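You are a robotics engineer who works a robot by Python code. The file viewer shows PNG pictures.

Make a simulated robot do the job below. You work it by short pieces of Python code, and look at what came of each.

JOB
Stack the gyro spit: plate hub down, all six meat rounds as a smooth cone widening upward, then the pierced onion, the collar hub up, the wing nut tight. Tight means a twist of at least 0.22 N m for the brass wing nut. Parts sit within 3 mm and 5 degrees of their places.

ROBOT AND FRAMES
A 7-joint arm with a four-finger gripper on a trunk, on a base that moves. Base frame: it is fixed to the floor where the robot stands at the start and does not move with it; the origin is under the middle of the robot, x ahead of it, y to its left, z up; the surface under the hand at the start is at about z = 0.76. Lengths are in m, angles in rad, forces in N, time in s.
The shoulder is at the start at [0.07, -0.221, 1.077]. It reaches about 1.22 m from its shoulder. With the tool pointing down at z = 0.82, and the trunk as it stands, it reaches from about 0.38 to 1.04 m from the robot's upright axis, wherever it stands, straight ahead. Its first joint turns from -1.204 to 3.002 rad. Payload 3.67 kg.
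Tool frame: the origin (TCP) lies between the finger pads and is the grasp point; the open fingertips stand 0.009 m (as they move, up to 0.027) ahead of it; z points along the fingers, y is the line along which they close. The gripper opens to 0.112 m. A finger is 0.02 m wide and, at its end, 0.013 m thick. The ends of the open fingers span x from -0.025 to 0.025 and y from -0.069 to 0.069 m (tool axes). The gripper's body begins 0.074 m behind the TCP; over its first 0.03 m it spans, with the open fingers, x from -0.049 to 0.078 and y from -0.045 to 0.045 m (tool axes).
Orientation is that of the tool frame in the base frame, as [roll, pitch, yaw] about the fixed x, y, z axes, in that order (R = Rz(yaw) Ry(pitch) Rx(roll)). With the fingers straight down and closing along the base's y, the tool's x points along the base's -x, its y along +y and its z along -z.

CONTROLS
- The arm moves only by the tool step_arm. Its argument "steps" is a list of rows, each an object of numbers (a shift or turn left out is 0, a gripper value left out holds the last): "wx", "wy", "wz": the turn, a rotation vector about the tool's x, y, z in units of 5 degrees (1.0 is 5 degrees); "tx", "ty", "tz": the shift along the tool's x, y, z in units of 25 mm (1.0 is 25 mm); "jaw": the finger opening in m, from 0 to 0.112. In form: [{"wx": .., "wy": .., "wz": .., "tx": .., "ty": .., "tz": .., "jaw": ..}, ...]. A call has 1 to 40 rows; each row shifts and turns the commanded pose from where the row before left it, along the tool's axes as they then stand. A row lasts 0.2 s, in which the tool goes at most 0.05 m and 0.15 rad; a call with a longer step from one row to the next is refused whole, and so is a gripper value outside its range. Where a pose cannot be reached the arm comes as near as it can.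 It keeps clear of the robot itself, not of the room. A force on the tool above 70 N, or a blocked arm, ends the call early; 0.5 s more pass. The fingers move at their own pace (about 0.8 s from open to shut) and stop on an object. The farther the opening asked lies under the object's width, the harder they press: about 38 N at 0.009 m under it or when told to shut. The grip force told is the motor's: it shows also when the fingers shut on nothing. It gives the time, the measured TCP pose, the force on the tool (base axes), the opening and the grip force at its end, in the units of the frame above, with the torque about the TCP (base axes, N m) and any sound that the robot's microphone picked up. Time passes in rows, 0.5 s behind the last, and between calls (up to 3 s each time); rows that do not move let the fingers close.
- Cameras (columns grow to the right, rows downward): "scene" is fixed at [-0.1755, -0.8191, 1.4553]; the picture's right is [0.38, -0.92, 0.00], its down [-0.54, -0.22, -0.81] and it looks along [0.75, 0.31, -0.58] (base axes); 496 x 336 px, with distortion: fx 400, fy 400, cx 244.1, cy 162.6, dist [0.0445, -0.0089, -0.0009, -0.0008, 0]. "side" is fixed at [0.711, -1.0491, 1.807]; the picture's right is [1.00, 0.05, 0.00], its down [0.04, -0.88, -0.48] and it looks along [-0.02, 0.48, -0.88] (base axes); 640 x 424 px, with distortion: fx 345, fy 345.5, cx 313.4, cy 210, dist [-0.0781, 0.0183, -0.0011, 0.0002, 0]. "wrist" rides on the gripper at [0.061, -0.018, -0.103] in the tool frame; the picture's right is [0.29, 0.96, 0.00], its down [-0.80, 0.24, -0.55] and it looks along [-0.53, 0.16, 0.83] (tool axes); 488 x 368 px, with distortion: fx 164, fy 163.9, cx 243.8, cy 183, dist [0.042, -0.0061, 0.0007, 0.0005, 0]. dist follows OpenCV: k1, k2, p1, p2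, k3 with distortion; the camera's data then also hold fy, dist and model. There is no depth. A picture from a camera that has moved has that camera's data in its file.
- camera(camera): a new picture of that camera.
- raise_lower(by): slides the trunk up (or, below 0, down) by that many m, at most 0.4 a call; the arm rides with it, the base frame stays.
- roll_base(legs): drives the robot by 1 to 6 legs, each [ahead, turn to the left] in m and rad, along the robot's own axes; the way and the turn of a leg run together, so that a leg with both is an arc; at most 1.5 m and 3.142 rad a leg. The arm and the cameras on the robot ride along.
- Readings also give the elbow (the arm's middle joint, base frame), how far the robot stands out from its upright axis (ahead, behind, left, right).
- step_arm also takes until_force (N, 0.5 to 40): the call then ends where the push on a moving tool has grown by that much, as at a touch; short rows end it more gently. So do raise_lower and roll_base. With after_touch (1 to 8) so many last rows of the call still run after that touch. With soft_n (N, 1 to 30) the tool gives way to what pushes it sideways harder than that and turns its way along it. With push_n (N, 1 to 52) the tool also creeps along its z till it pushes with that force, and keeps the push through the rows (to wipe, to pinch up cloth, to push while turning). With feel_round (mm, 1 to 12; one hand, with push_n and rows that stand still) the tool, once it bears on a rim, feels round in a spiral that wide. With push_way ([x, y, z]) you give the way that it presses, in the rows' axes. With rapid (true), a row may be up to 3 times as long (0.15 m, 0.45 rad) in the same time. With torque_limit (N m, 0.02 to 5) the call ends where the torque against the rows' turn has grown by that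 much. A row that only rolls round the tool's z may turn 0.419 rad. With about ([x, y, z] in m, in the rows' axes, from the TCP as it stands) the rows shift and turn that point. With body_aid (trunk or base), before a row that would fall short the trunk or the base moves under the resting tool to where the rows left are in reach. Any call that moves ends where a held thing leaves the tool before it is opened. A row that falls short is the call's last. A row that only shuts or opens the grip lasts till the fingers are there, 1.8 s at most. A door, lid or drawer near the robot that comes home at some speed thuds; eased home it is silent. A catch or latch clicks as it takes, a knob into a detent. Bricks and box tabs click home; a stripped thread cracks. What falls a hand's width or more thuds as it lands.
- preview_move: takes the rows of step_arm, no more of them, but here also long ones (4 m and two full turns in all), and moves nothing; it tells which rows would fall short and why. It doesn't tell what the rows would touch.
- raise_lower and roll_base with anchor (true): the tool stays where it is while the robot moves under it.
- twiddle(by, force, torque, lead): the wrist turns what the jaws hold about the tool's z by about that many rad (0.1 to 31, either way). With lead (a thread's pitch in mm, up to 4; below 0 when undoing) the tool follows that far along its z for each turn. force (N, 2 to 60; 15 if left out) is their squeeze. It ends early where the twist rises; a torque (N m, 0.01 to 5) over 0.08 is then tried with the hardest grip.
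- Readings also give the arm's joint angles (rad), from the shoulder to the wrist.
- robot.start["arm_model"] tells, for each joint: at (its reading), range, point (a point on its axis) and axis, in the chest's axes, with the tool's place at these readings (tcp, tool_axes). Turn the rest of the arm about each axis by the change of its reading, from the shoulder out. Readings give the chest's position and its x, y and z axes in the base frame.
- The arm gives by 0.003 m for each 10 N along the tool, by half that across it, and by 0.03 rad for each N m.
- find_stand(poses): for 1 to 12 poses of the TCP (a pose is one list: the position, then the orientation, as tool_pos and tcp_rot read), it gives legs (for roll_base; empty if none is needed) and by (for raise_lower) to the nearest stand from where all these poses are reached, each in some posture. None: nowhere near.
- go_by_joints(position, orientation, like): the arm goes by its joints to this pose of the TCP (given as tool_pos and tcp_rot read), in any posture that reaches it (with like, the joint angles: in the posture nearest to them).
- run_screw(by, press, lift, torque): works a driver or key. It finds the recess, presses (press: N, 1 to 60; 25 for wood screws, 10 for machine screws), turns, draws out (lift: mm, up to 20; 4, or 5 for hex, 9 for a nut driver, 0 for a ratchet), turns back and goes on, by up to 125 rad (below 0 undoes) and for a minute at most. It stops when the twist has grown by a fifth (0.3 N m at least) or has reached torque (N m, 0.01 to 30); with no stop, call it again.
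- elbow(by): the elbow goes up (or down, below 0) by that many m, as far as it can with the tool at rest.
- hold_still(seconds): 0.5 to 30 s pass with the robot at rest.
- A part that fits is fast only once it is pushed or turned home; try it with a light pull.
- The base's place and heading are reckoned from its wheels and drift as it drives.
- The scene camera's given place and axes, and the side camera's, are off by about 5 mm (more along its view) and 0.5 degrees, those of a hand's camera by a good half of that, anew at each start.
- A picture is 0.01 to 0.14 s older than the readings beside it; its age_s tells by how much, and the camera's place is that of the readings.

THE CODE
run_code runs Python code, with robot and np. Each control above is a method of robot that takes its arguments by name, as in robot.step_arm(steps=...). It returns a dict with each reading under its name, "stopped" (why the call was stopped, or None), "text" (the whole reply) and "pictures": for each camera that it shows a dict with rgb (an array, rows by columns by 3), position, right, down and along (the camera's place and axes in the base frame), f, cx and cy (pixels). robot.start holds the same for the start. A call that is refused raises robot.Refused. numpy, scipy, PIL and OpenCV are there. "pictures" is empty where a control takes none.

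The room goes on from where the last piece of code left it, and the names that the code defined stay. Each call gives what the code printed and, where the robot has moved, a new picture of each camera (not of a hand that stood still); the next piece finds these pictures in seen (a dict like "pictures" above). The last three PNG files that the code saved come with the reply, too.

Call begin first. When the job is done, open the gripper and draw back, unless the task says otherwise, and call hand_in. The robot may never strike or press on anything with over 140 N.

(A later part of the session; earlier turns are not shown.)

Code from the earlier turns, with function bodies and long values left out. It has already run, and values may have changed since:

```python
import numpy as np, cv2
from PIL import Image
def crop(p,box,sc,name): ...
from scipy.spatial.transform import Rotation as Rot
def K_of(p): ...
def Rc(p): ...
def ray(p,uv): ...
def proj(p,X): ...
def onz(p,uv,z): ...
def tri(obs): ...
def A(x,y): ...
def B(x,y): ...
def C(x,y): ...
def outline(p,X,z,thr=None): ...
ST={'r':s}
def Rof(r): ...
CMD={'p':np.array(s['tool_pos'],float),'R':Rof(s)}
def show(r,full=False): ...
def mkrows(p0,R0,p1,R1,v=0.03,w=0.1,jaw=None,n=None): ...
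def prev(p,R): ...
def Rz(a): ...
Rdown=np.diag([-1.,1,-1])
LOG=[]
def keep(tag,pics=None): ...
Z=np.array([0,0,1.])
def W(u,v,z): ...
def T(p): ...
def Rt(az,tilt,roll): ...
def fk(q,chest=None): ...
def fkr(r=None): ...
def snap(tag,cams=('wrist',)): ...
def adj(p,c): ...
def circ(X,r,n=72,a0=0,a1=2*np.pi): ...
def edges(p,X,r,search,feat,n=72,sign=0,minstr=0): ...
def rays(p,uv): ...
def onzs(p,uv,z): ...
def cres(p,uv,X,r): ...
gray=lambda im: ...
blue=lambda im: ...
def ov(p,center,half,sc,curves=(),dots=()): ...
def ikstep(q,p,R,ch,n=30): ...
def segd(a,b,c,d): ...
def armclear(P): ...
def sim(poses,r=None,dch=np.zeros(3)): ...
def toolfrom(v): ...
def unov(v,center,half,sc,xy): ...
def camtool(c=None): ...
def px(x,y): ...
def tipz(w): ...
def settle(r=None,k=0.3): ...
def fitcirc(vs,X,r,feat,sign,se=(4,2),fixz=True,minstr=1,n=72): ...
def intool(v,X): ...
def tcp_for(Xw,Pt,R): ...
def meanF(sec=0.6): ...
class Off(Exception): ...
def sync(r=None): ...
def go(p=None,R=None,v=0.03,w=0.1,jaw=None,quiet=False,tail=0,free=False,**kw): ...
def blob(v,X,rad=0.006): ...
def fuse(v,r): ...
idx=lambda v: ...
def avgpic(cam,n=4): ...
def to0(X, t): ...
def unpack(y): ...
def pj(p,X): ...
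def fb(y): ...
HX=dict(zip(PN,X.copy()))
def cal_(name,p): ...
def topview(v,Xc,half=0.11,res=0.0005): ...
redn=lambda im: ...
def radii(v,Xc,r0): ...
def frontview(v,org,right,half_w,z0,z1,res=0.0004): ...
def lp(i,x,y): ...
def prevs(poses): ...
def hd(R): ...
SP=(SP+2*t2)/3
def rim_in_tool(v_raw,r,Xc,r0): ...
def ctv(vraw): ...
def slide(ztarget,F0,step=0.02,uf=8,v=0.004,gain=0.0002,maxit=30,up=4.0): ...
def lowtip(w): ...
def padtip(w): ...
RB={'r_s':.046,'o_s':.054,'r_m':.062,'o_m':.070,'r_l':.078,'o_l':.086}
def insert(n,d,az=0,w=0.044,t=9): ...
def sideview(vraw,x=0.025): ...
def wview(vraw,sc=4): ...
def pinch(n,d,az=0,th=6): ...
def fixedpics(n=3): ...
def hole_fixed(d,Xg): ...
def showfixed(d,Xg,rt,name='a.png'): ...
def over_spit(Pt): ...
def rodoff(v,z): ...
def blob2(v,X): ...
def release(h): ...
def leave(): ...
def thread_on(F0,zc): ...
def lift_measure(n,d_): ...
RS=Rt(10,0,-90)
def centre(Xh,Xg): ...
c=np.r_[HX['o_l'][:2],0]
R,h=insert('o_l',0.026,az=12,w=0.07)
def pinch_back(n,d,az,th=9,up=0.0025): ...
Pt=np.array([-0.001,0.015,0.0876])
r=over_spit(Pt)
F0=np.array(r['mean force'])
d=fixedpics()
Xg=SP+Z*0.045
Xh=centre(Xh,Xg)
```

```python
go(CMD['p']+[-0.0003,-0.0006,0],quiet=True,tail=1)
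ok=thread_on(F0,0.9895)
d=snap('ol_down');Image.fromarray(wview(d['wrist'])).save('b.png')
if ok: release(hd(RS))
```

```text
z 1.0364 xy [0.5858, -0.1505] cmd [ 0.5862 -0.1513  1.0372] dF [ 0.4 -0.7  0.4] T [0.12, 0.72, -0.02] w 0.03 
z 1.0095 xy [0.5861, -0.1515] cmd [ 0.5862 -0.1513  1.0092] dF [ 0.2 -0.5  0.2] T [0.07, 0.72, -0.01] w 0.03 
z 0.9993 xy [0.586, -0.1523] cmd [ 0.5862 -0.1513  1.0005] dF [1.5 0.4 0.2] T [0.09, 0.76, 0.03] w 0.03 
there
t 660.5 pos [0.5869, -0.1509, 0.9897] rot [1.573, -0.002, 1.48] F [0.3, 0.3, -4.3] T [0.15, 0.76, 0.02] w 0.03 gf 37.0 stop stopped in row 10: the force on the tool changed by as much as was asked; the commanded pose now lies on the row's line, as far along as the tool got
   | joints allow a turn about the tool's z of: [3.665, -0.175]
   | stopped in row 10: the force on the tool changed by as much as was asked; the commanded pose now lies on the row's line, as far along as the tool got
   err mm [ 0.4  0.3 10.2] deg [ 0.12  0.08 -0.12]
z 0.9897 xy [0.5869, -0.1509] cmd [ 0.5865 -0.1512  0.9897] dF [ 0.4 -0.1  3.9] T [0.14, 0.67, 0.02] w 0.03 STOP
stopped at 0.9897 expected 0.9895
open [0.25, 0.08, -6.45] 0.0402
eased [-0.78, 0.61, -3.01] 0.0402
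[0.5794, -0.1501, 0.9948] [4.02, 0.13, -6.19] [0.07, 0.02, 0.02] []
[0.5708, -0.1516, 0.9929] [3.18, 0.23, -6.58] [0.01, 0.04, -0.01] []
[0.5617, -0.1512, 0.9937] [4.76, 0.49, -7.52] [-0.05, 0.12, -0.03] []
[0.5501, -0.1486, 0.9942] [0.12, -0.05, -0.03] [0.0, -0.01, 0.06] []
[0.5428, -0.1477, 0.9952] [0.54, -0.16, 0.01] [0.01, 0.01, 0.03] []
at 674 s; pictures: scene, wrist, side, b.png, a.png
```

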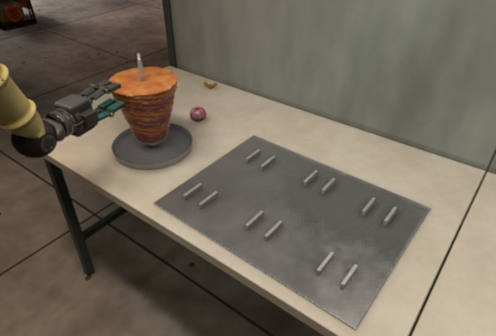

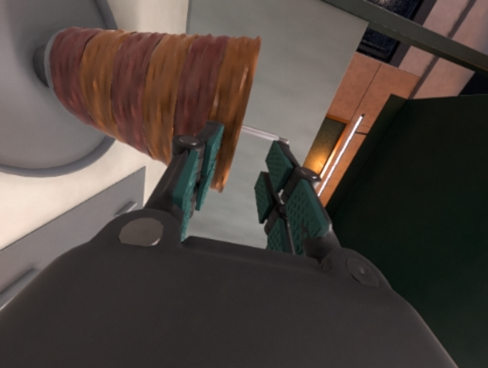

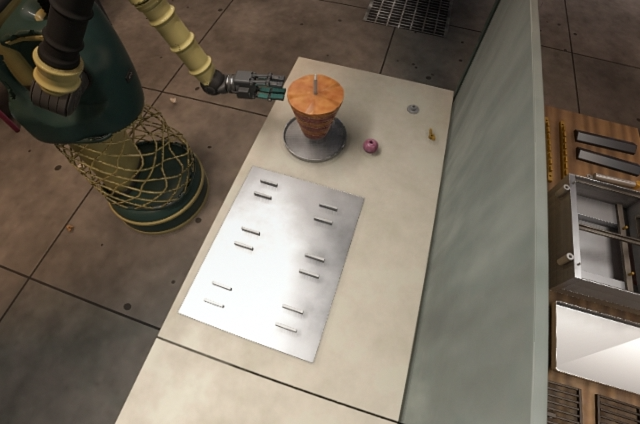

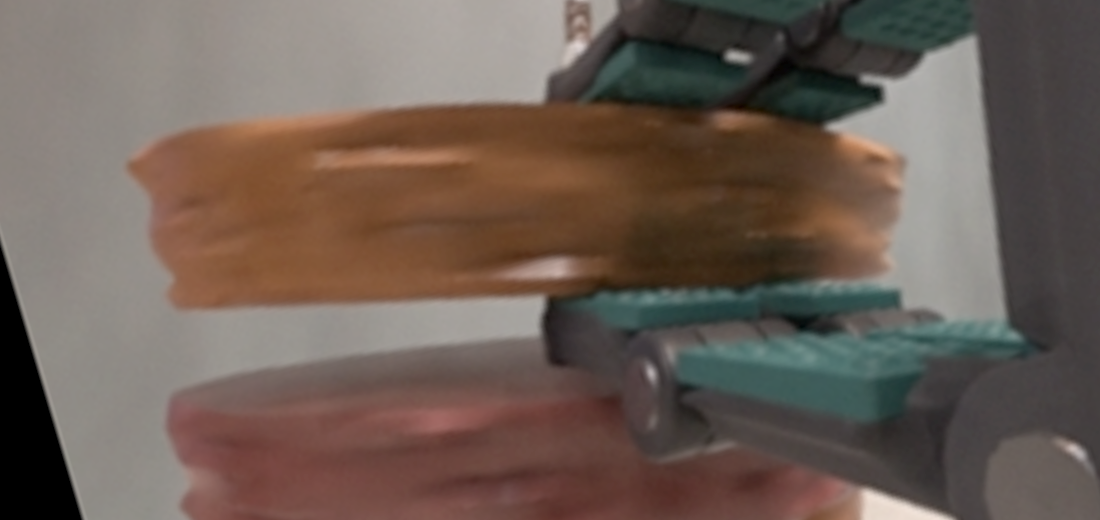

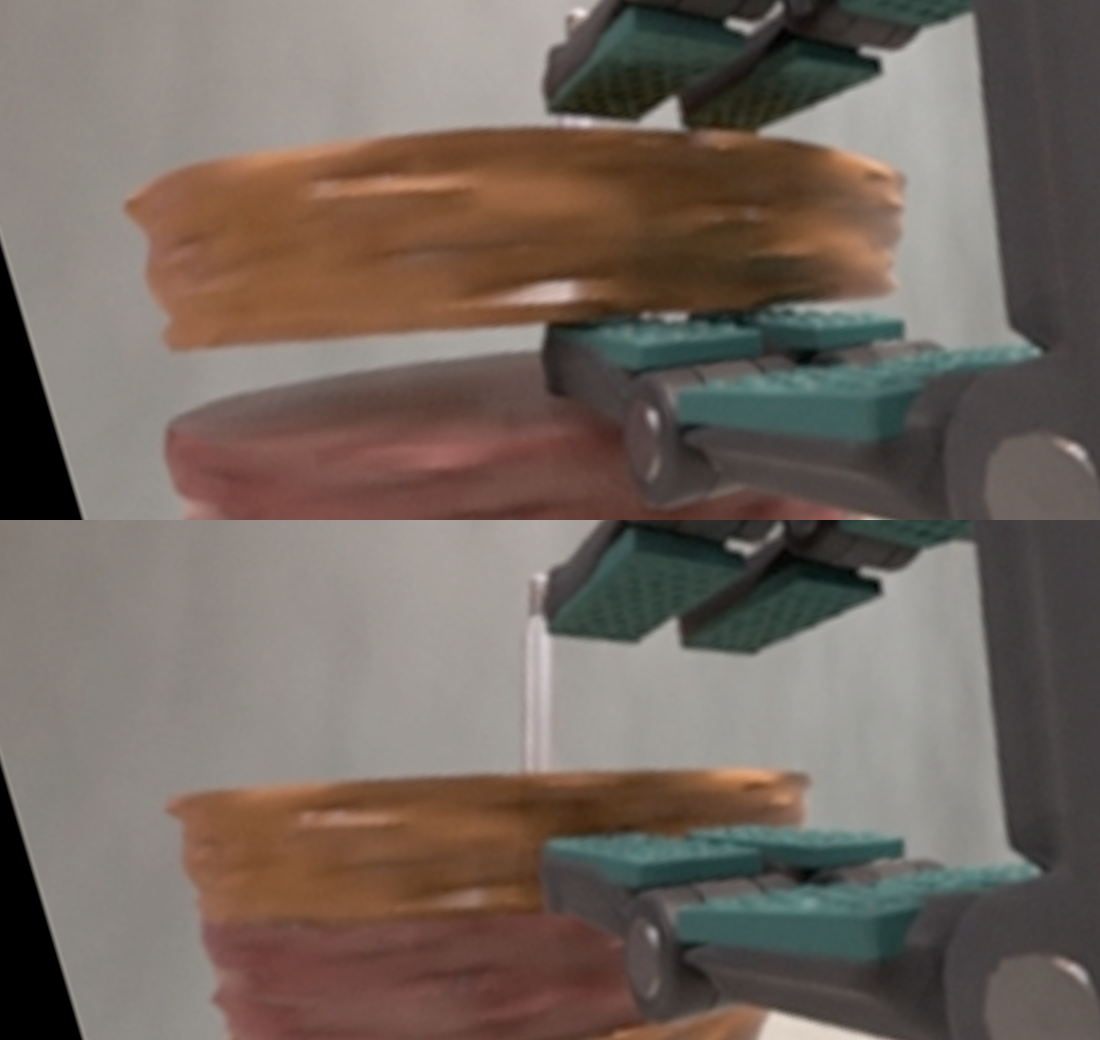

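```python
leave()
go(W(0.49,-0.04,0.93),Rt(25,0,-90),quiet=True,free=True,jaw=0.112,v=0.015,tail=2)
a=snap('insp1',('wrist','scene','side'))
go(W(0.47,-0.06,0.845),Rt(28,0,-90),quiet=True,free=True,jaw=0.07,v=0.015,tail=2)
go(W(0.45,-0.07,0.815),Rt(28,0,-90),quiet=True,free=True,v=0.008,tail=2,until_force=4)
b=snap('insp2')
ims=[]
for v in(a,b):
    v=cal_('wrist',v['wrist']);f_=SP-v['position'];f_[2]=0;f_/=np.linalg.norm(f_)
    ims.append(frontview(v,SP,np.cross(f_,Z),0.14,0.75,1.08))
Image.fromarray(np.hstack(ims)).save('a.png')
```

```text
at 681 s; pictures: scene, wrist, side, a.png
```

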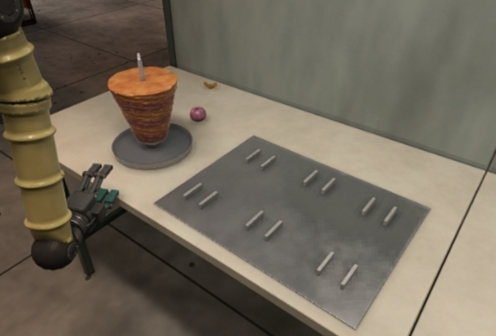

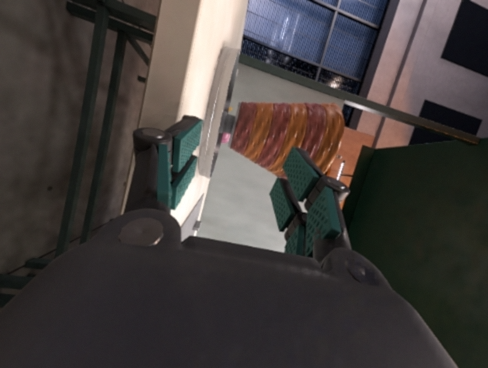

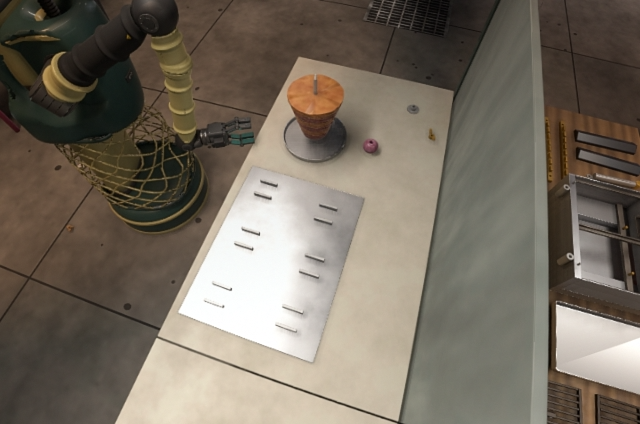

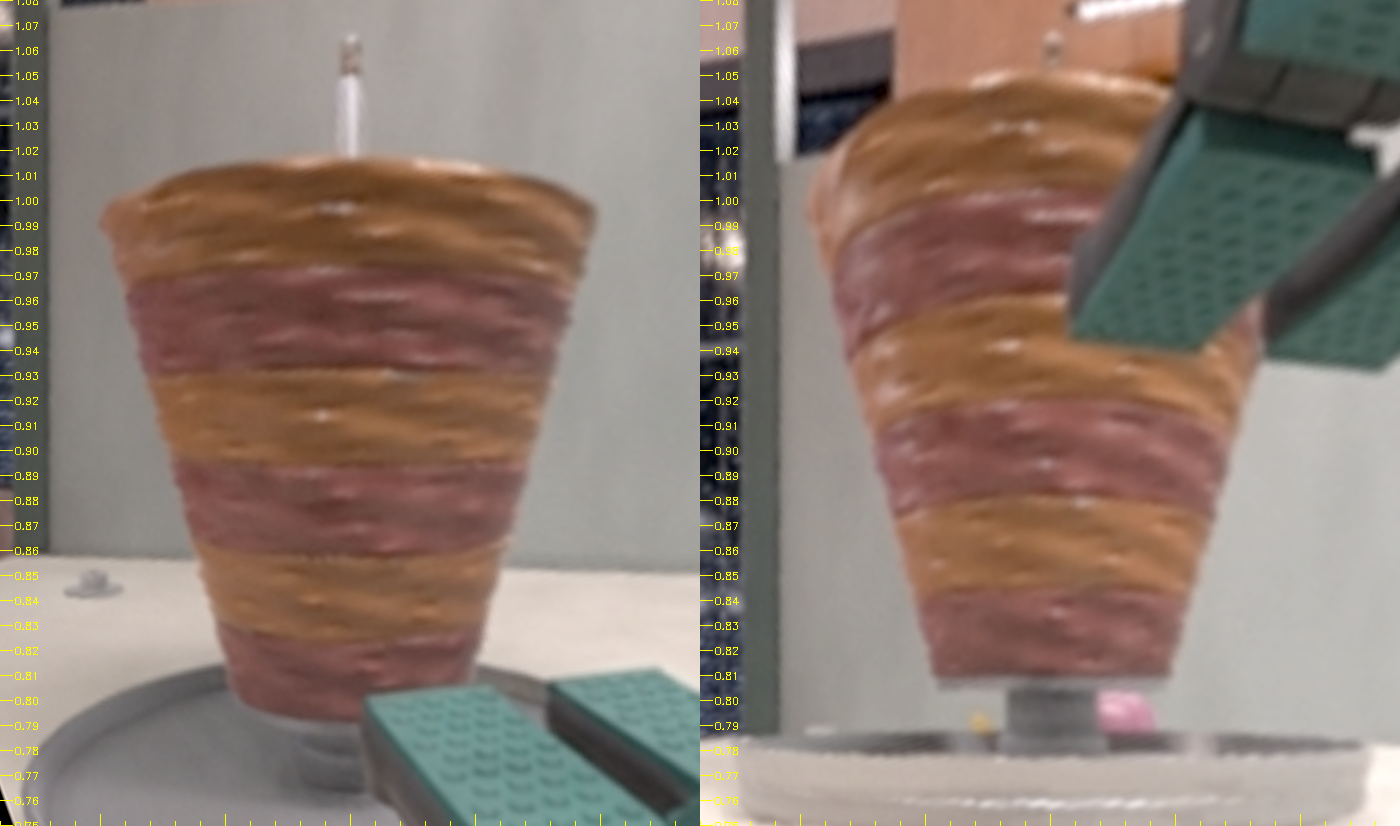

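```python
go(W(0.44,-0.12,0.90),Rt(20,0,-90),quiet=True,free=True,v=0.015)
go(W(0.48,-0.35,1.02),Rt(0,20,-110),quiet=True,free=True,jaw=0.112)
go(W(0.56,-0.38,1.05),Rt(5,55,180),quiet=True,free=True,w=0.12)
go([0.44,-0.50,1.05],Rdown,quiet=True,free=True,w=0.12);print(ST['r']['joint angles'])
r=robot.raise_lower(by=0.27);ST['r']=r;show(r);sync(r)
r=robot.roll_base(legs=[[0.33,0]],until_force=10);ST['r']=r;show(r,True);sync(r)
```

```text
t 683.6 pos [0.3949, -0.2548, 0.9137] rot [1.609, 0.033, 1.63] F [-0.6, 0.2, 1.3] T [0.0, 0.0, 0.0] w 0.1119 gf 0.0 stop None
   | out of reach, approached as far as the arm can: row 2 (row 2: joint 4 at its end (1 is at the shoulder); short by 0.031 m and 0.07 rad)
   | joints allow a turn about the tool's z of: [2.793, -0.524]
   err mm [  22.2  207.8 -106.3] deg [ 15.98 -19.44  14.58]
Traceback (most recent call last):
  File "code77", line 3, in <module>
    go(W(0.48,-0.35,1.02),Rt(0,20,-110),quiet=True,free=True,jaw=0.112)
    ~~^^^^^^^^^^^^^^^^^^^^^^^^^^^^^^^^^^^^^^^^^^^^^^^^^^^^^^^^^^^^^^^^^
  File "code31", line 18, in go
    if bad: sync(r);raise Off('fell short')
                    ^^^^^^^^^^^^^^^^^^^^^^^
Off: fell short
at 684 s; pictures: scene, wrist, side
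```

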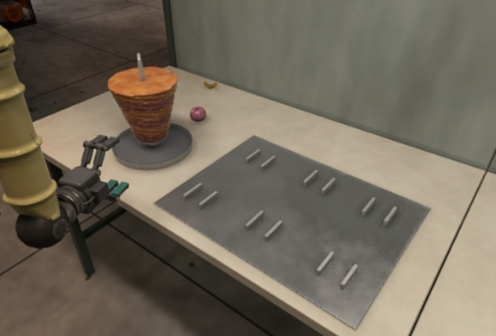

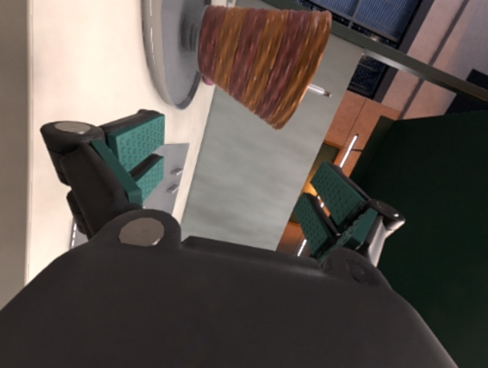

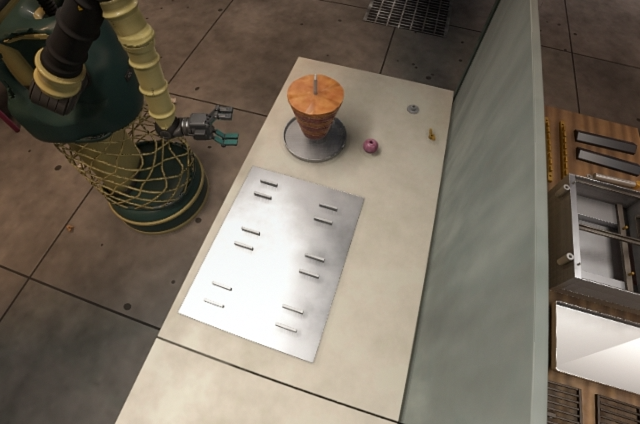

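```python
ps=[(W(0.54,-0.25,0.94),Rt(5,10,-90)),(W(0.62,-0.38,1.03),Rt(5,50,-160)),(np.array([0.46,-0.50,1.05]),Rdown)]
prevs(ps)
for p,R in ps: go(p,R,quiet=True,free=True,w=0.11,v=0.025)
print(ST['r']['joint angles'])
r=robot.raise_lower(by=0.27);ST['r']=r;show(r);sync(r)
r=robot.roll_base(legs=[[0.33,0]]);ST['r']=r;show(r,True);sync(r)
```

```text
6 rows: every row is in reach
[2.473, -0.168, -0.798, 1.609, -2.527, 1.19, 2.265]
t 694.2 pos [0.461, -0.5007, 1.3181] rot [-3.139, 0.003, 3.14] F [0.2, -0.2, 0.6] T [0.02, 0.01, 0.0] w 0.1119 gf 0.1 stop None
t 696.8 pos [0.7937, -0.5043, 1.3189] rot [-3.14, 0.004, 3.135] F [0.9, -0.2, -0.5] T [0.02, 0.03, -0.01] w 0.1119 gf 0.0 stop None
   | time_s: 696.8
   | tool_pos: [0.7937, -0.5043, 1.3189]
   | tcp_rot: [-3.14, 0.004, 3.135]
   | force: [0.9, -0.2, -0.5]
   | torque: [0.02, 0.03, -0.01]
   | width: 0.1119
   | grasp_force: 0.0
   | joint angles: [2.475, -0.168, -0.796, 1.607, -2.529, 1.192, 2.269]
   | elbow: [0.484, -0.1664, 1.6879]
   | trunk travel left (down, up): [-0.746, 0.094]
   | robot x, y, heading: [0.073, 0.0035, -0.009]
   | stands out: [0.786, 0.28, 0.3, 0.576]
   | chest position: [0.0759, -0.0002, 1.2977]
   | chest axes: [[1.0, -0.0081, -0.0008], [0.0081, 1.0, 0.0005], [0.0008, -0.0005, 1.0]]
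at 697 s; pictures: scene, wrist, side
```

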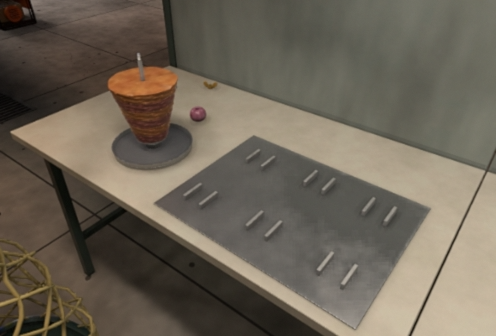

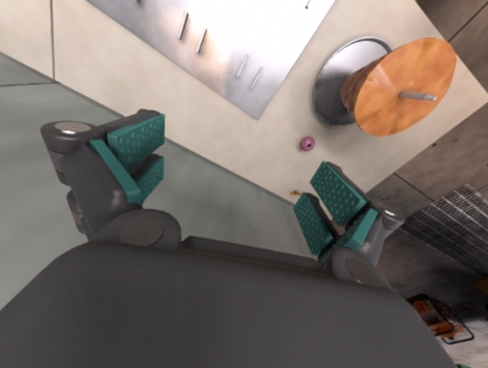

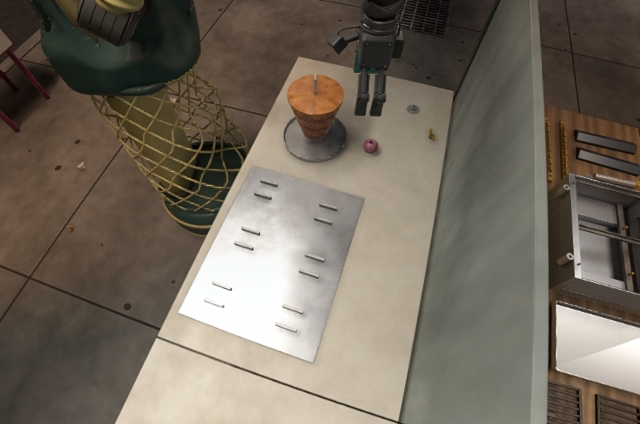

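```python
go([0.74,-0.50,1.30],Rdown,quiet=True,free=True)
r=ST['r'];ch=(r['chest position'],r['chest axes'])
q,e=ikstep([2.7,0.4,-0.2,1.7,-0.2,-1.0,0.0],CMD['p'],Rdown,ch,60);print(q,e)
r=robot.go_by_joints(position=[float(a) for a in CMD['p']],orientation=[float(a) for a in Rot.from_matrix(Rdown).as_euler('xyz')],like=[float(a) for a in q]);ST['r']=r;show(r);print(r['joint angles']);sync(r)
r=robot.roll_base(legs=[[0,0.35]]);ST['r']=r;show(r,True);sync(r)
```

```text
[ 2.8347  0.3748 -0.2144  1.7564 -0.3314 -1.0158 -0.1581] 2.8851456124503343e-05
t 702.2 pos [0.7403, -0.4994, 1.3021] rot [-3.14, -0.001, -3.14] F [0.0, -0.9, -0.5] T [-0.03, 0.0, -0.02] w 0.1119 gf 0.1 stop None
[2.833, 0.363, -0.22, 1.758, -0.318, -1.014, -0.169]
t 704.3 pos [0.874, -0.2297, 1.3004] rot [-3.141, 0.001, -2.776] F [0.4, 0.3, -0.5] T [0.0, 0.02, 0.01] w 0.1119 gf 0.0 stop None
   | time_s: 704.3
   | tool_pos: [0.874, -0.2297, 1.3004]
   | tcp_rot: [-3.141, 0.001, -2.776]
   | force: [0.4, 0.3, -0.5]
   | torque: [0.0, 0.02, 0.01]
   | width: 0.1119
   | grasp_force: 0.0
   | joint angles: [2.833, 0.363, -0.222, 1.758, -0.318, -1.012, -0.168]
   | elbow: [0.4529, -0.3009, 1.7482]
   | trunk travel left (down, up): [-0.746, 0.094]
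   | robot x, y, heading: [0.0747, -0.0003, 0.356]
   | stands out: [0.727, 0.28, 0.3, 0.573]
   | chest position: [0.0753, -0.0007, 1.2984]
   | chest axes: [[0.9372, 0.3489, 0.0001], [-0.3489, 0.9372, 0.0007], [0.0002, -0.0007, 1.0]]
at 704 s; pictures: scene, wrist, side
```

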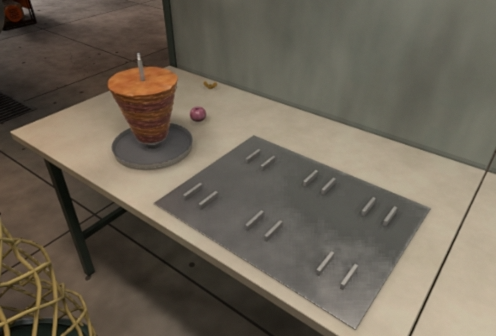

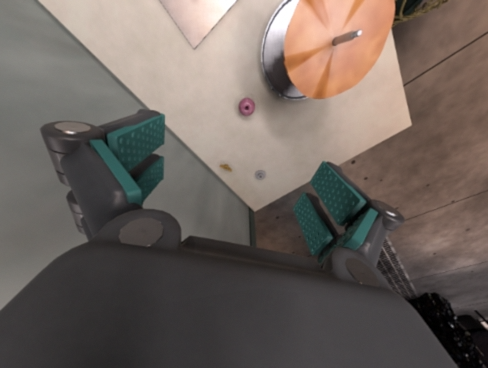

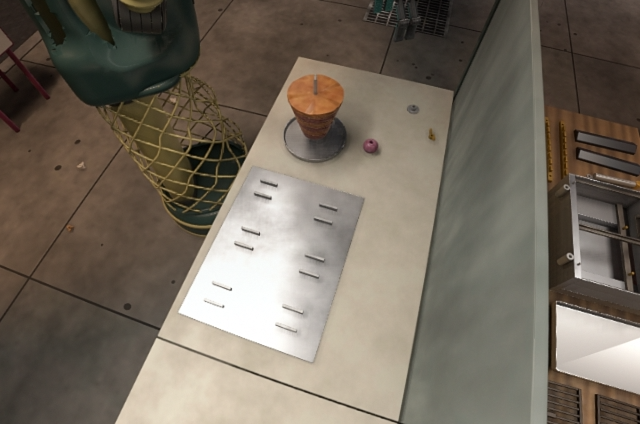

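```python
v=cal_('wrist',seen['wrist']);s0=onz(v,(360,33),1.0645);print(s0,onz(v,(246.5,107.5),0.805))
SP1=SP.copy();SP=s0.copy()
sv3=[]
for yaw,dx,dy,dz in [(0,0.01,0,0.075),(0,-0.03,0.0,0.05),(0,0.03,0.025,0.04),(0,0.03,-0.03,0.04),(90,0,0,0.04),(-90,0,0,0.04)]:
    R=Rz(yaw)@Rdown;p=SP+[dx,dy,dz]
    if yaw==-90: go(None,Rdown,w=0.14,quiet=True)
    r=go(p,R,tail=2,quiet=True,v=0.02,w=0.14,free=True);v=snap('spit')['wrist'];sv3.append(cal_('wrist',fuse(v,r)))
    print(((r['tool_pos']-p)*1000).round(1),r['joint angles'])
cs3=[proj(v,SP-[0,0,0.01])[0] for v in sv3]
ims=[ov(v,c,30,8,dots=[proj(v,SP)]) for v,c in zip(sv3,cs3)]
Image.fromarray(np.vstack([np.hstack(ims[:3]),np.hstack(ims[3:])])).save('a.png')
```

```text
[ 0.6817 -0.1541  1.0645] [ 0.8942 -0.1975  0.805 ]
[-0.4 -0.5  1.4] [2.808, 0.164, -0.241, 2.295, -0.161, -0.489, 0.213]
[-0.4  0.   1.6] [2.798, 0.152, -0.243, 2.391, -0.161, -0.384, 0.222]
[-0.7 -0.7  1.1] [2.702, 0.154, -0.195, 2.251, -0.136, -0.433, 0.234]
[ 2.5 -0.4 -1.2] [2.731, 0.234, -0.284, 2.253, -0.213, -0.44, 0.197]
[-0.1 -0.5  1.5] [2.801, 0.469, -0.098, 2.325, -0.827, -0.557, -0.738]
[-0.6  0.3 -0.1] [2.669, -0.07, -0.37, 2.325, 0.539, -0.449, 1.127]
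at 720 s; pictures: scene, wrist, side, a.png
```

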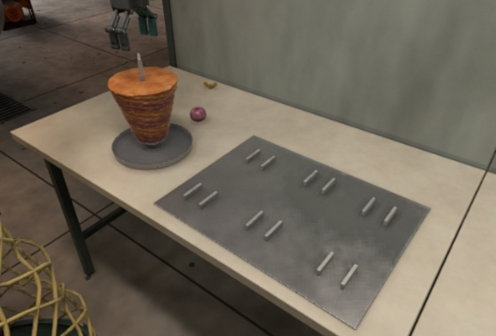

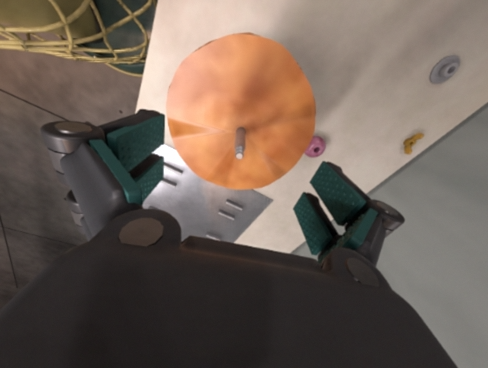

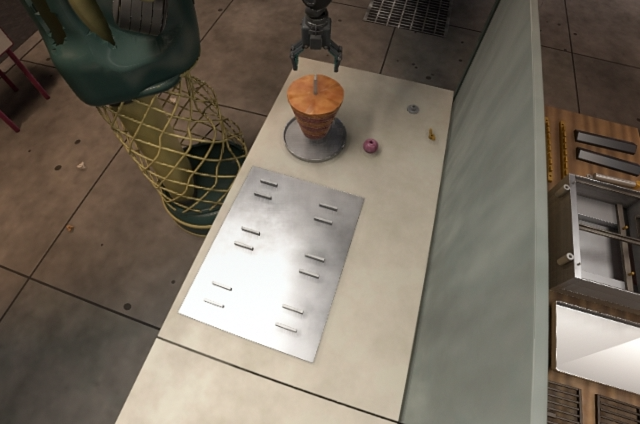

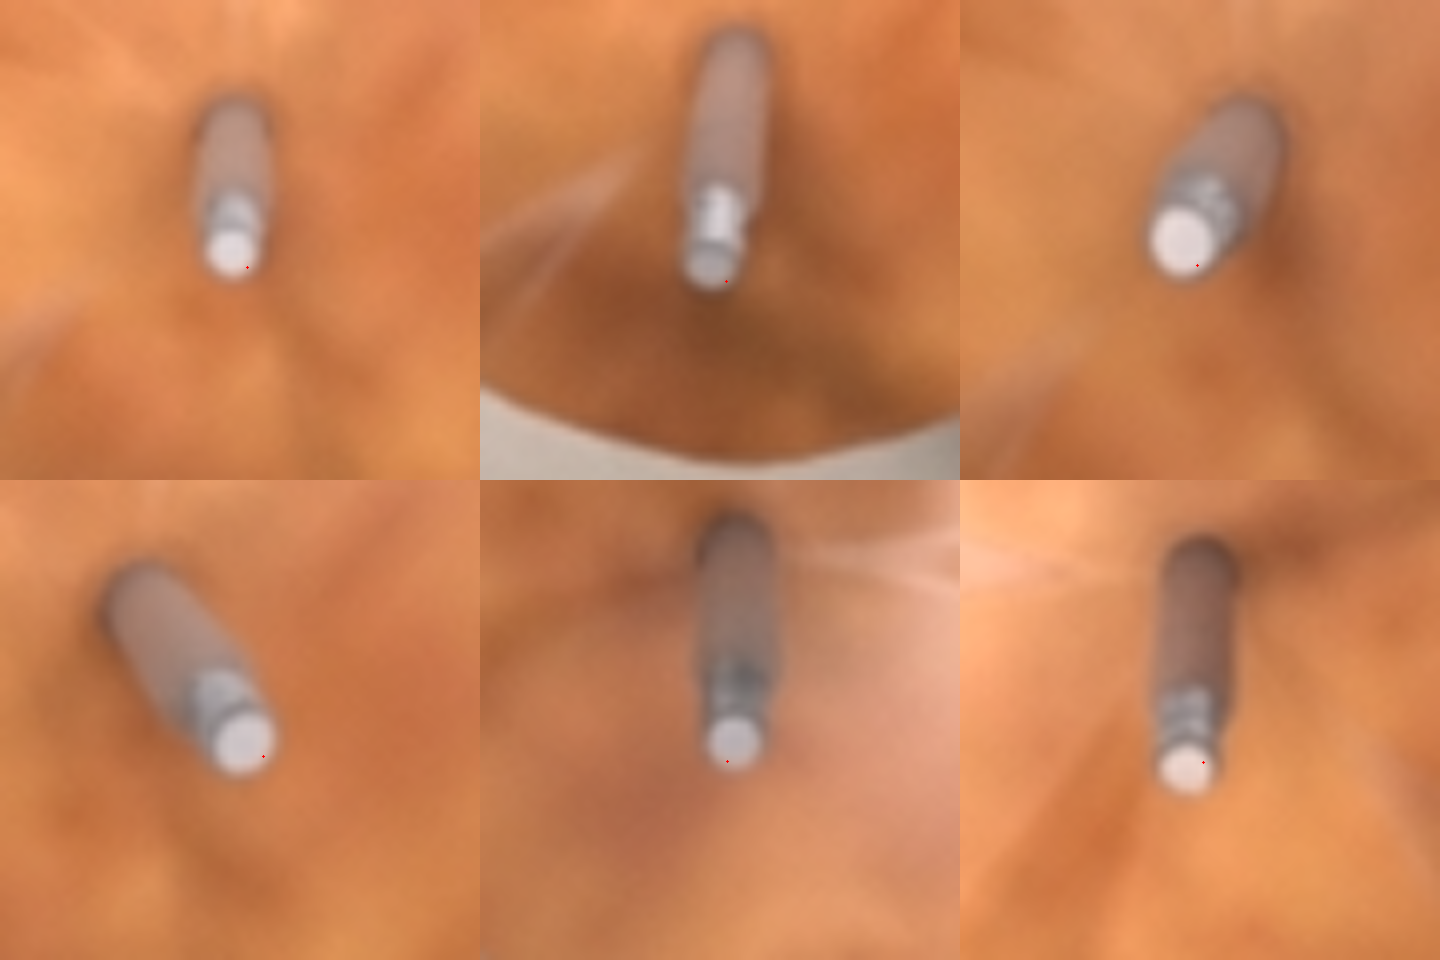

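```python
tc=[(232,252),(711-480,267),(1183-960,242),(244,742-480),(734-480,743-480),(1186-960,769-480)]
t3,e=tri([(v,unov(v,c,30,8,xy)) for v,c,xy in zip(sv3,cs3,tc)]);print(t3,e);SP=t3.copy()
ON=np.array([0.893,-0.199,0.805])
go(None,Rdown,w=0.14,quiet=True)
go([0.90,-0.2,1.12],Rdown,quiet=True,free=True)
ov_=[]
for yaw,dx,dy,z in [(0,0.02,0,0.88),(70,0.01,0.01,0.86),(-70,0.0,-0.01,0.86),(0,0.0,0.0,0.85)]:
    R=Rz(yaw)@Rdown;p=np.r_[ON[:2]+[dx,dy],z]
    r=go(p,R,tail=2,quiet=True,v=0.02,w=0.14,free=True);v=snap('onion')['wrist'];ov_.append(cal_('wrist',fuse(v,r)))
    print(((r['tool_pos']-p)*1000).round(1),r['joint angles'],round(armclear(fkr()[0]),3))
co=[proj(v,ON-[0,0,0.02])[0] for v in ov_]
ims=[ov(v,c,45,8,dots=[proj(v,ON)]) for v,c in zip(ov_,co)]
Image.fromarray(np.vstack([np.hstack(ims[:2]),np.hstack(ims[2:])])).save('a.png')
```

```text
[ 0.6808 -0.1562  1.063 ] [0.0003, 0.0003, 0.0005, 0.0005, 0.0007, 0.0006]
[-1.1  1.2  0.4] [2.136, 0.375, -0.148, 1.681, -0.178, -0.417, 0.122] 0.231
[1.5 1.1 1.4] [2.117, 0.536, 0.026, 1.689, -0.702, -0.463, -0.675] 0.217
[-0.2  0.6  0.8] [2.089, 0.246, -0.284, 1.719, 0.354, -0.375, 0.894] 0.208
[0.4 1.1 0.5] [2.1, 0.38, -0.141, 1.707, -0.182, -0.36, 0.129] 0.207
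at 737 s; pictures: scene, wrist, side, a.png
```

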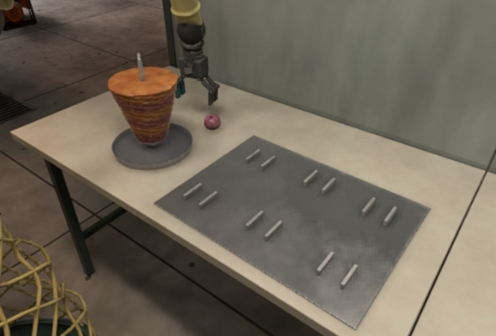

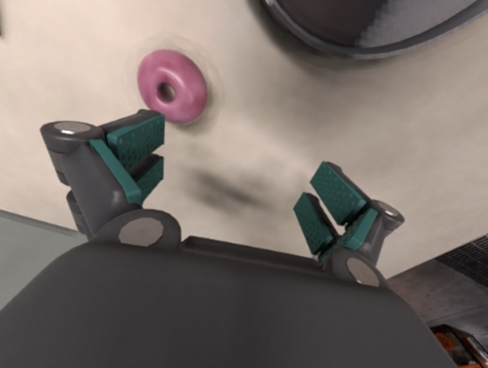

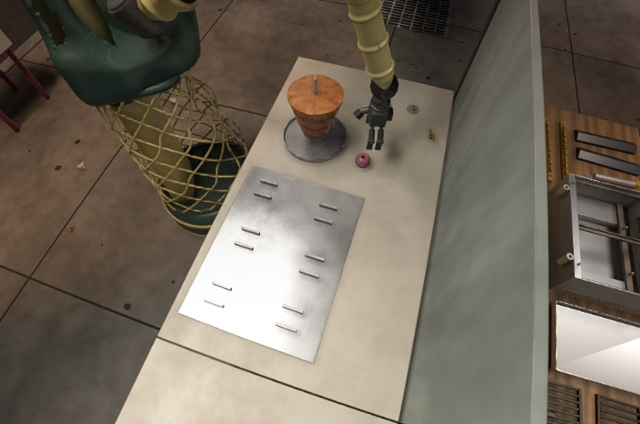

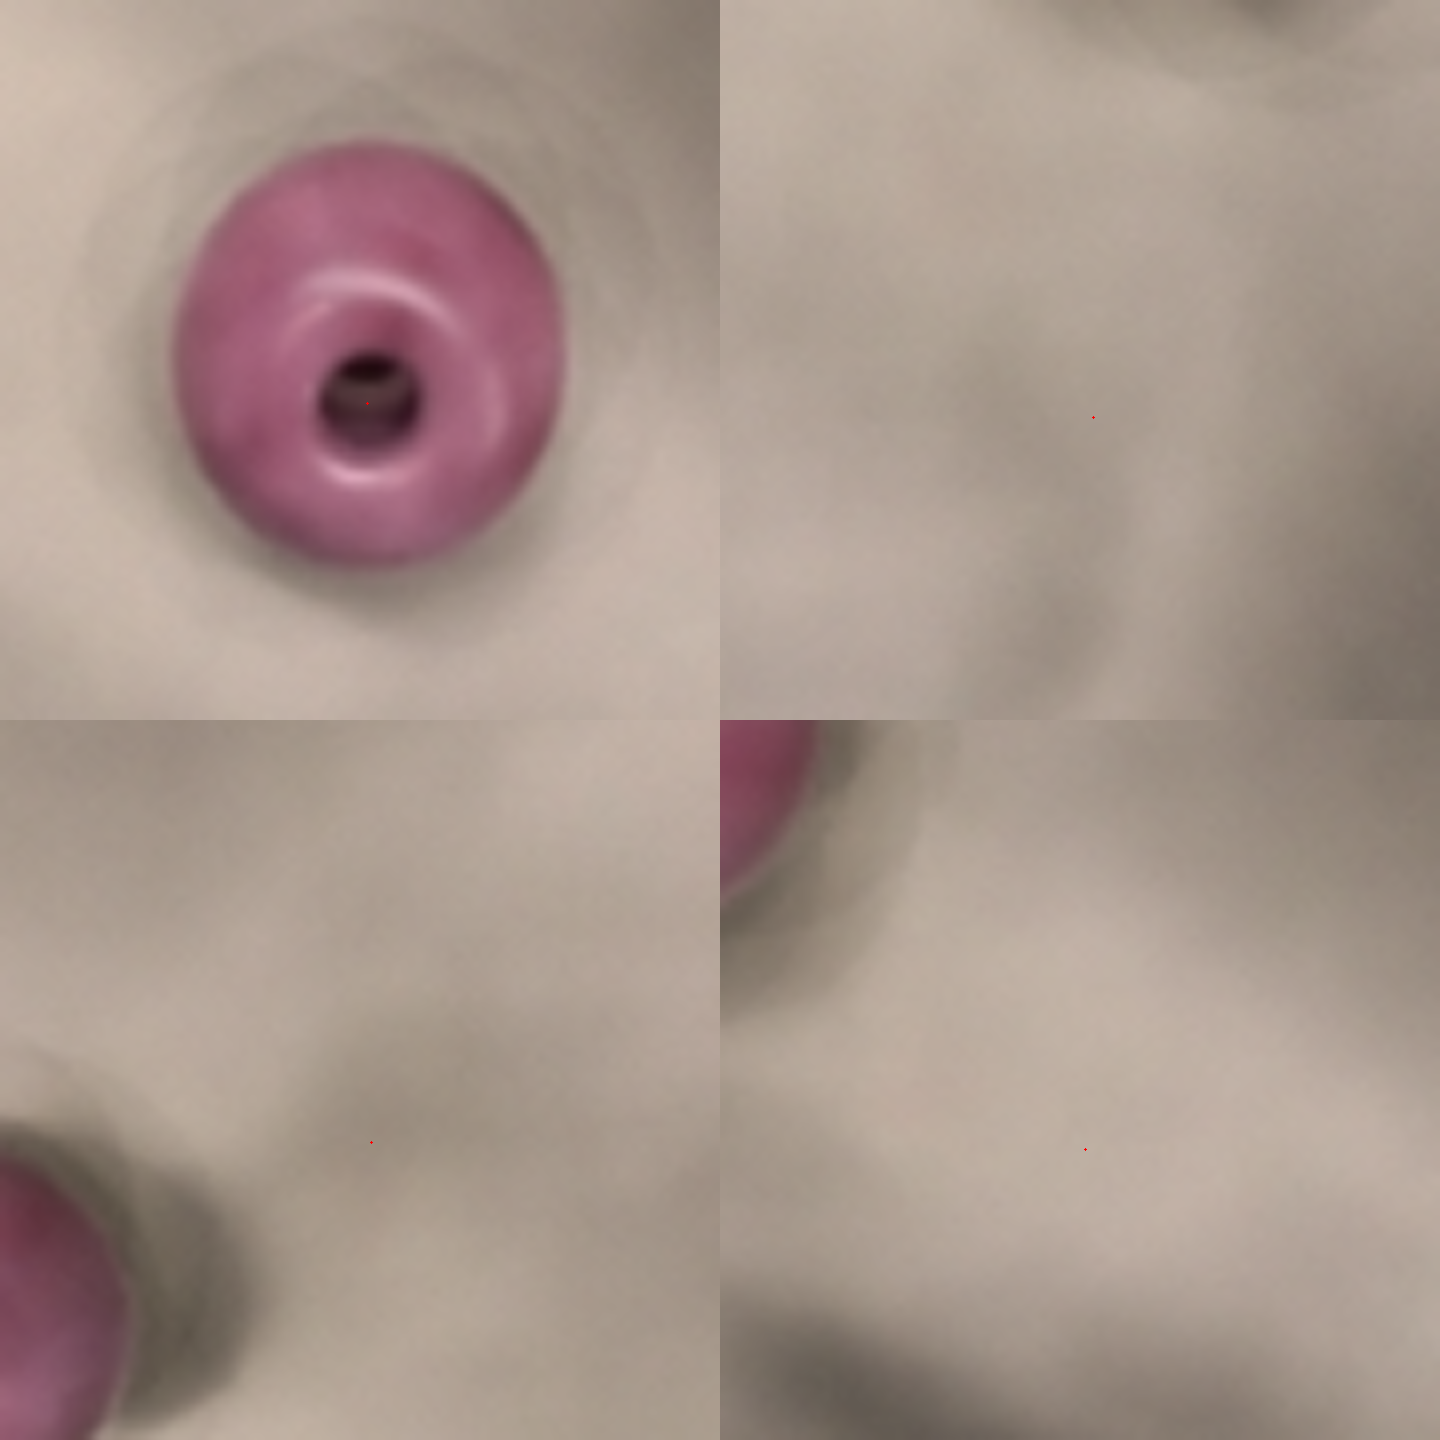

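```python
for l in LOG[-4:]: print([x_ for x_ in l[2]['text'].split('\n') if not x_.startswith(('joint','chest','trunk','stands','robot','elbow'))])
oo=[]
for v in ov_[1:]:
    im=v['rgb'].astype(float);m=((im[...,0]-im[...,1])>35)&((im[...,2]-im[...,1])>8)
    n_,lab,st_,cen=cv2.connectedComponentsWithStats(m.astype(np.uint8));k=1+np.argmax(st_[1:,4]);print(cen[k],st_[k]);oo.append((v,cen[k]))
Xo,e=tri(oo);print(Xo,e)
ON=np.r_[Xo[:2],0.805]
ov2=[]
for yaw,dx,dy,z in [(0,0.02,0,0.89),(-70,0.0,-0.01,0.87),(0,0.0,0.0,0.86)]:
    R=Rz(yaw)@Rdown;p=np.r_[ON[:2]+[dx,dy],z]
    r=go(p,R,tail=2,quiet=True,v=0.02,w=0.14,free=True);v=snap('onion')['wrist'];ov2.append(cal_('wrist',fuse(v,r)))
    print(((r['tool_pos']-p)*1000).round(1),r['joint angles'],round(armclear(fkr()[0]),3))
ov2.append(ov_[1])
co=[proj(v,ON-[0,0,0.02])[0] for v in ov2]
ims=[ov(v,c,45,8,dots=[proj(v,ON)]) for v,c in zip(ov2,co)]
Image.fromarray(np.vstack([np.hstack(ims[:2]),np.hstack(ims[2:])])).save('a.png')
```

```text
['time_s: 728.3', 'tool_pos: [0.9119, -0.1978, 0.8804]', 'tcp_rot: [-3.141, 0.0, 3.141]', 'force: [0.1, 0.4, -0.7]', 'mean force: [0.24, 0.04, -0.34]', 'torque: [0.01, -0.02, 0.03]', 'width: 0.1119', 'grasp_force: 0.1']
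['time_s: 730.6', 'tool_pos: [0.9045, -0.1879, 0.8614]', 'tcp_rot: [-3.14, -0.001, -1.922]', 'force: [-1.2, -0.2, -0.7]', 'mean force: [-0.21, 0.19, 0.01]', 'torque: [-0.01, 0.01, 0.02]', 'width: 0.1119', 'grasp_force: 0.1']
['time_s: 735.1', 'tool_pos: [0.8928, -0.2084, 0.8608]', 'tcp_rot: [3.138, 0.001, 1.92]', 'force: [-0.8, 0.3, 0.6]', 'mean force: [-0.39, -0.09, -0.17]', 'torque: [-0.02, 0.0, -0.01]', 'width: 0.1119', 'grasp_force: 0.0']
['time_s: 737.4', 'tool_pos: [0.8934, -0.1979, 0.8505]', 'tcp_rot: [3.14, -0.002, 3.14]', 'force: [0.2, 0.8, 0.3]', 'mean force: [-0.25, 0.37, -0.2]', 'torque: [-0.02, 0.0, 0.01]', 'width: 0.1119', 'grasp_force: 0.0']
[285.3607  36.2882] [ 254    0   66   79 3984]
[191.1567 163.2288] [ 169  142   45   44 1442]
[171.7927  85.1218] [ 138   50   68   72 3449]
[ 0.8611 -0.2712  0.778 ] [0.0004, 0.0003, 0.0006]
[ 0.4 -0.3  0.1] [2.21, 0.469, -0.225, 1.756, -0.222, -0.387, 0.056] 0.235
[ 0.1 -0.6  1.6] [2.149, 0.354, -0.339, 1.792, 0.311, -0.33, 0.805] 0.217
[ 0.4 -0.3 -0.7] [2.166, 0.475, -0.218, 1.785, -0.241, -0.316, 0.066] 0.212
at 744 s; pictures: scene, wrist, side, a.png
```

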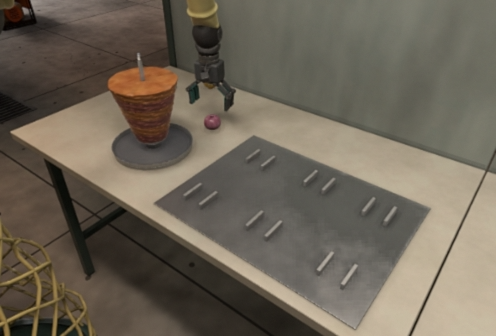

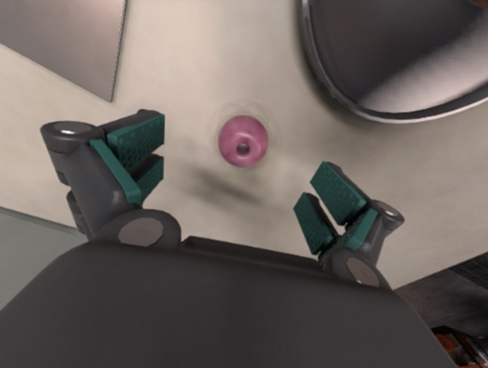

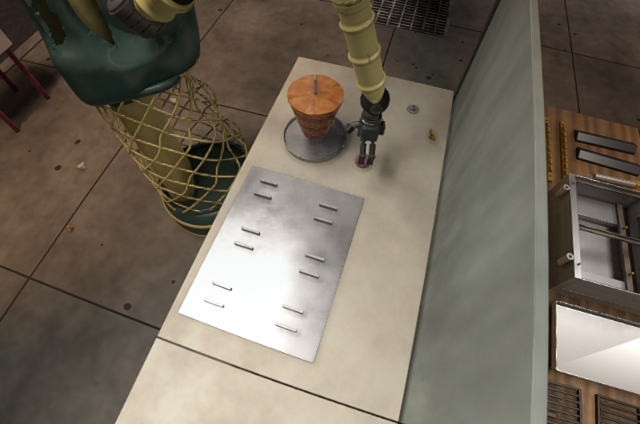

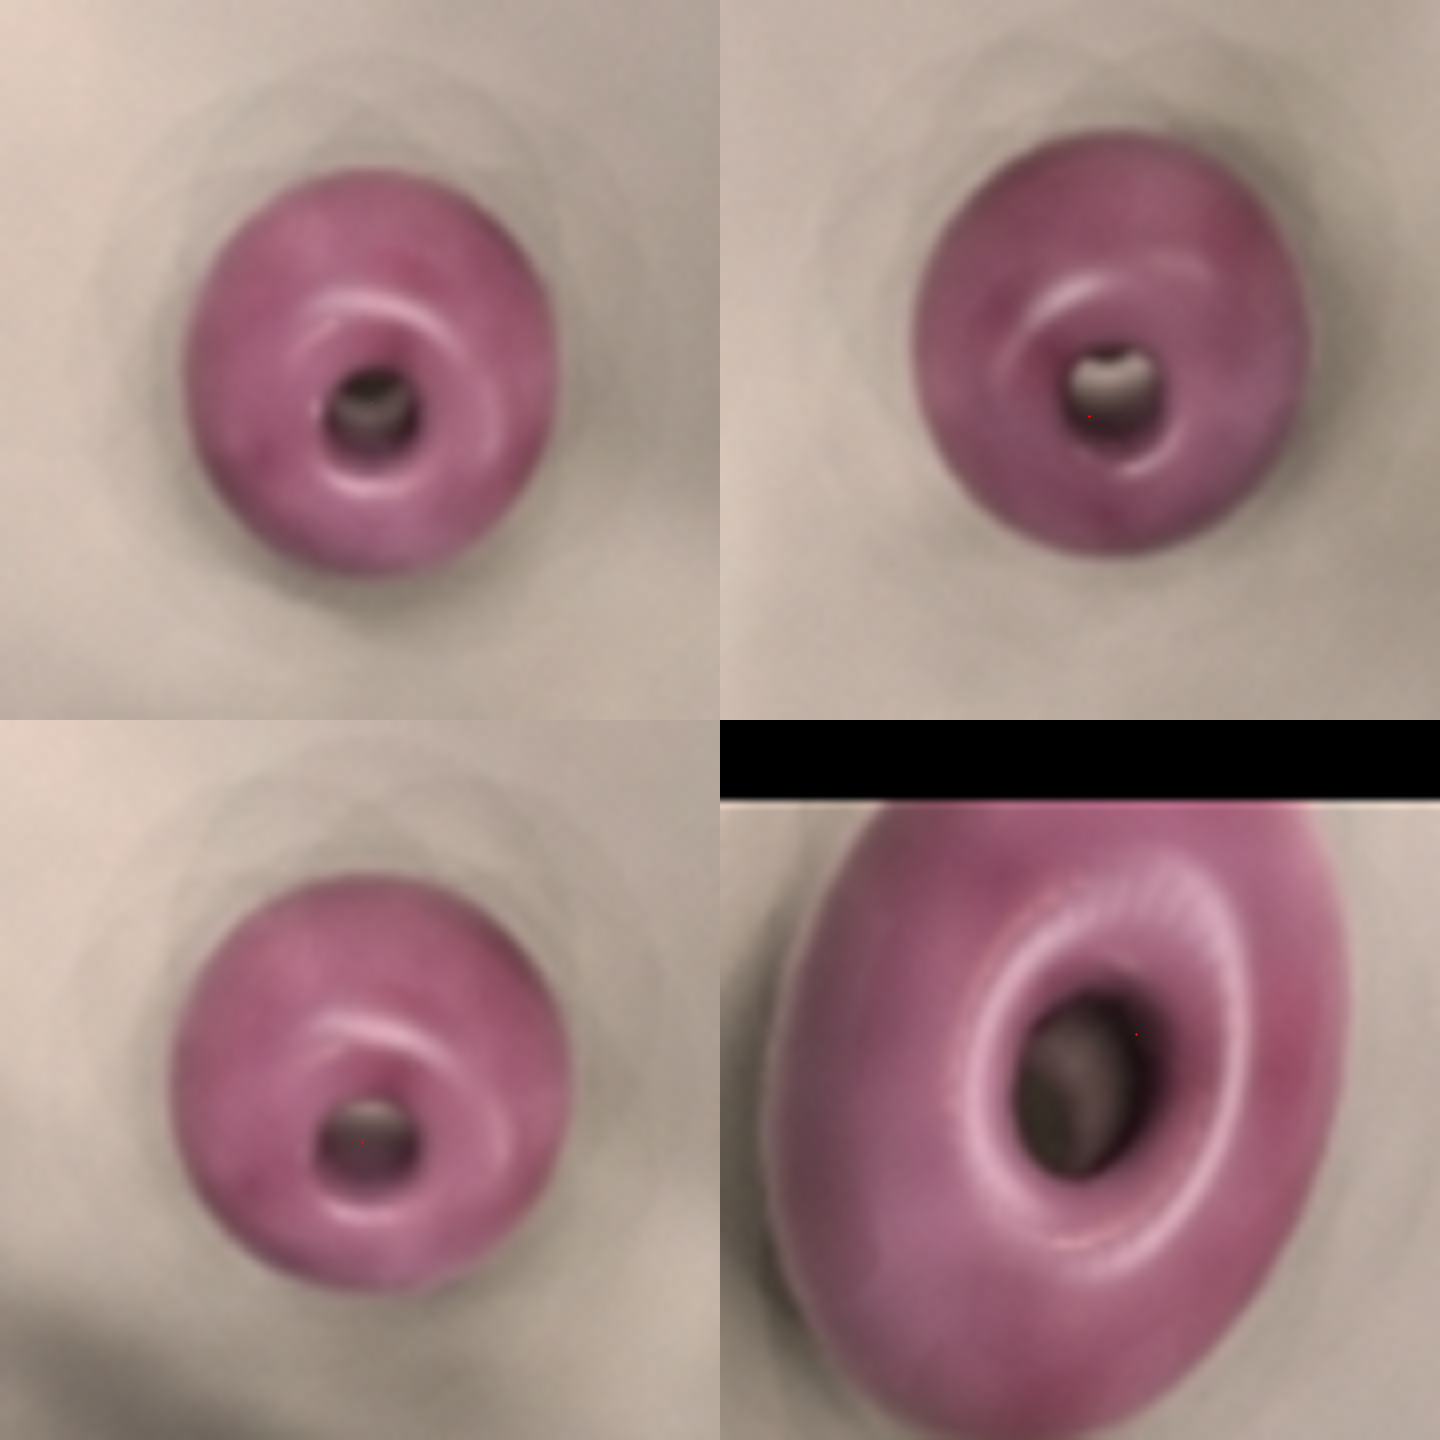

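```python
hc=[(371,418),(1113-720,398),(368,1146-720),(1090-720,1085-720)]
Xo,e=tri([(v,unov(v,c,45,8,xy)) for v,c,xy in zip(ov2,co,hc)]);print(Xo,e)
def onion_px(v):
    im=v['rgb'].astype(float);m=((im[...,0]-im[...,1])>22)&((im[...,2]-im[...,1])>4)
    m=cv2.morphologyEx(m.astype(np.uint8),cv2.MORPH_CLOSE,np.ones((3,3),np.uint8))
    cs_,_=cv2.findContours(m,cv2.RETR_EXTERNAL,cv2.CHAIN_APPROX_NONE);c=max(cs_,key=cv2.contourArea)[:,0].astype(float)
    dd=rays(v,c);dd/=np.linalg.norm(dd,axis=1)[:,None];ax=np.linalg.lstsq(dd,np.ones(len(dd)),rcond=None)[0]
    return ax/np.linalg.norm(ax),np.arccos(1/np.linalg.norm(ax))
oo=[(v,proj(v,v['position']+0.1*onion_px(v)[0])[0]) for v in ov2[:3]];Xc,e=tri(oo);print('centre',Xc,e,[2*np.sin(onion_px(v)[1])*np.linalg.norm(Xc-v['position']) for v in ov2[:3]])
ON=np.r_[(Xo[:2]+Xc[:2])/2,0.783]
r=go(np.r_[ON[:2],0.82],Rdown,v=0.01,jaw=0.085,tail=1,free=True,quiet=True)
r=go(np.r_[ON[:2],0.791],Rdown,v=0.004,until_force=4,tail=2)
v=cal_('wrist',fuse(snap('on_in')['wrist'],r));ax,ang=onion_px(v);X_=v['position']+ax*(0.783-v['position'][2])/ax[2];print(X_,intool(LOG[-1][1]['wrist'],X_)*1000)
```

```text
[ 0.8639 -0.2695  0.7985] [0.0008, 0.0005, 0.0003, 0.0006]
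centre [ 0.8645 -0.2695  0.777 ] [0.0003, 0.0004, 0.0003] [np.float64(0.05509225069305831), np.float64(0.054583898671722614), np.float64(0.05505563188617658)]
t 747.6 pos [0.8638, -0.2702, 0.7909] rot [-3.141, 0.0, -3.139] F [0.2, 0.5, 0.5] T [-0.01, 0.0, -0.04] w 0.0848 gf 0.0 stop None
   | mean force: [0.3, -0.41, -0.47]
   | joints allow a turn about the tool's z of: [4.014, -3.84]
   err mm [-0.4 -0.7 -0.1] deg [-0.03 -0.    0.15]
[ 0.8613 -0.2697  0.783 ] [3.2647 1.6041 7.4021]
at 748 s; pictures: scene, wrist, side
```

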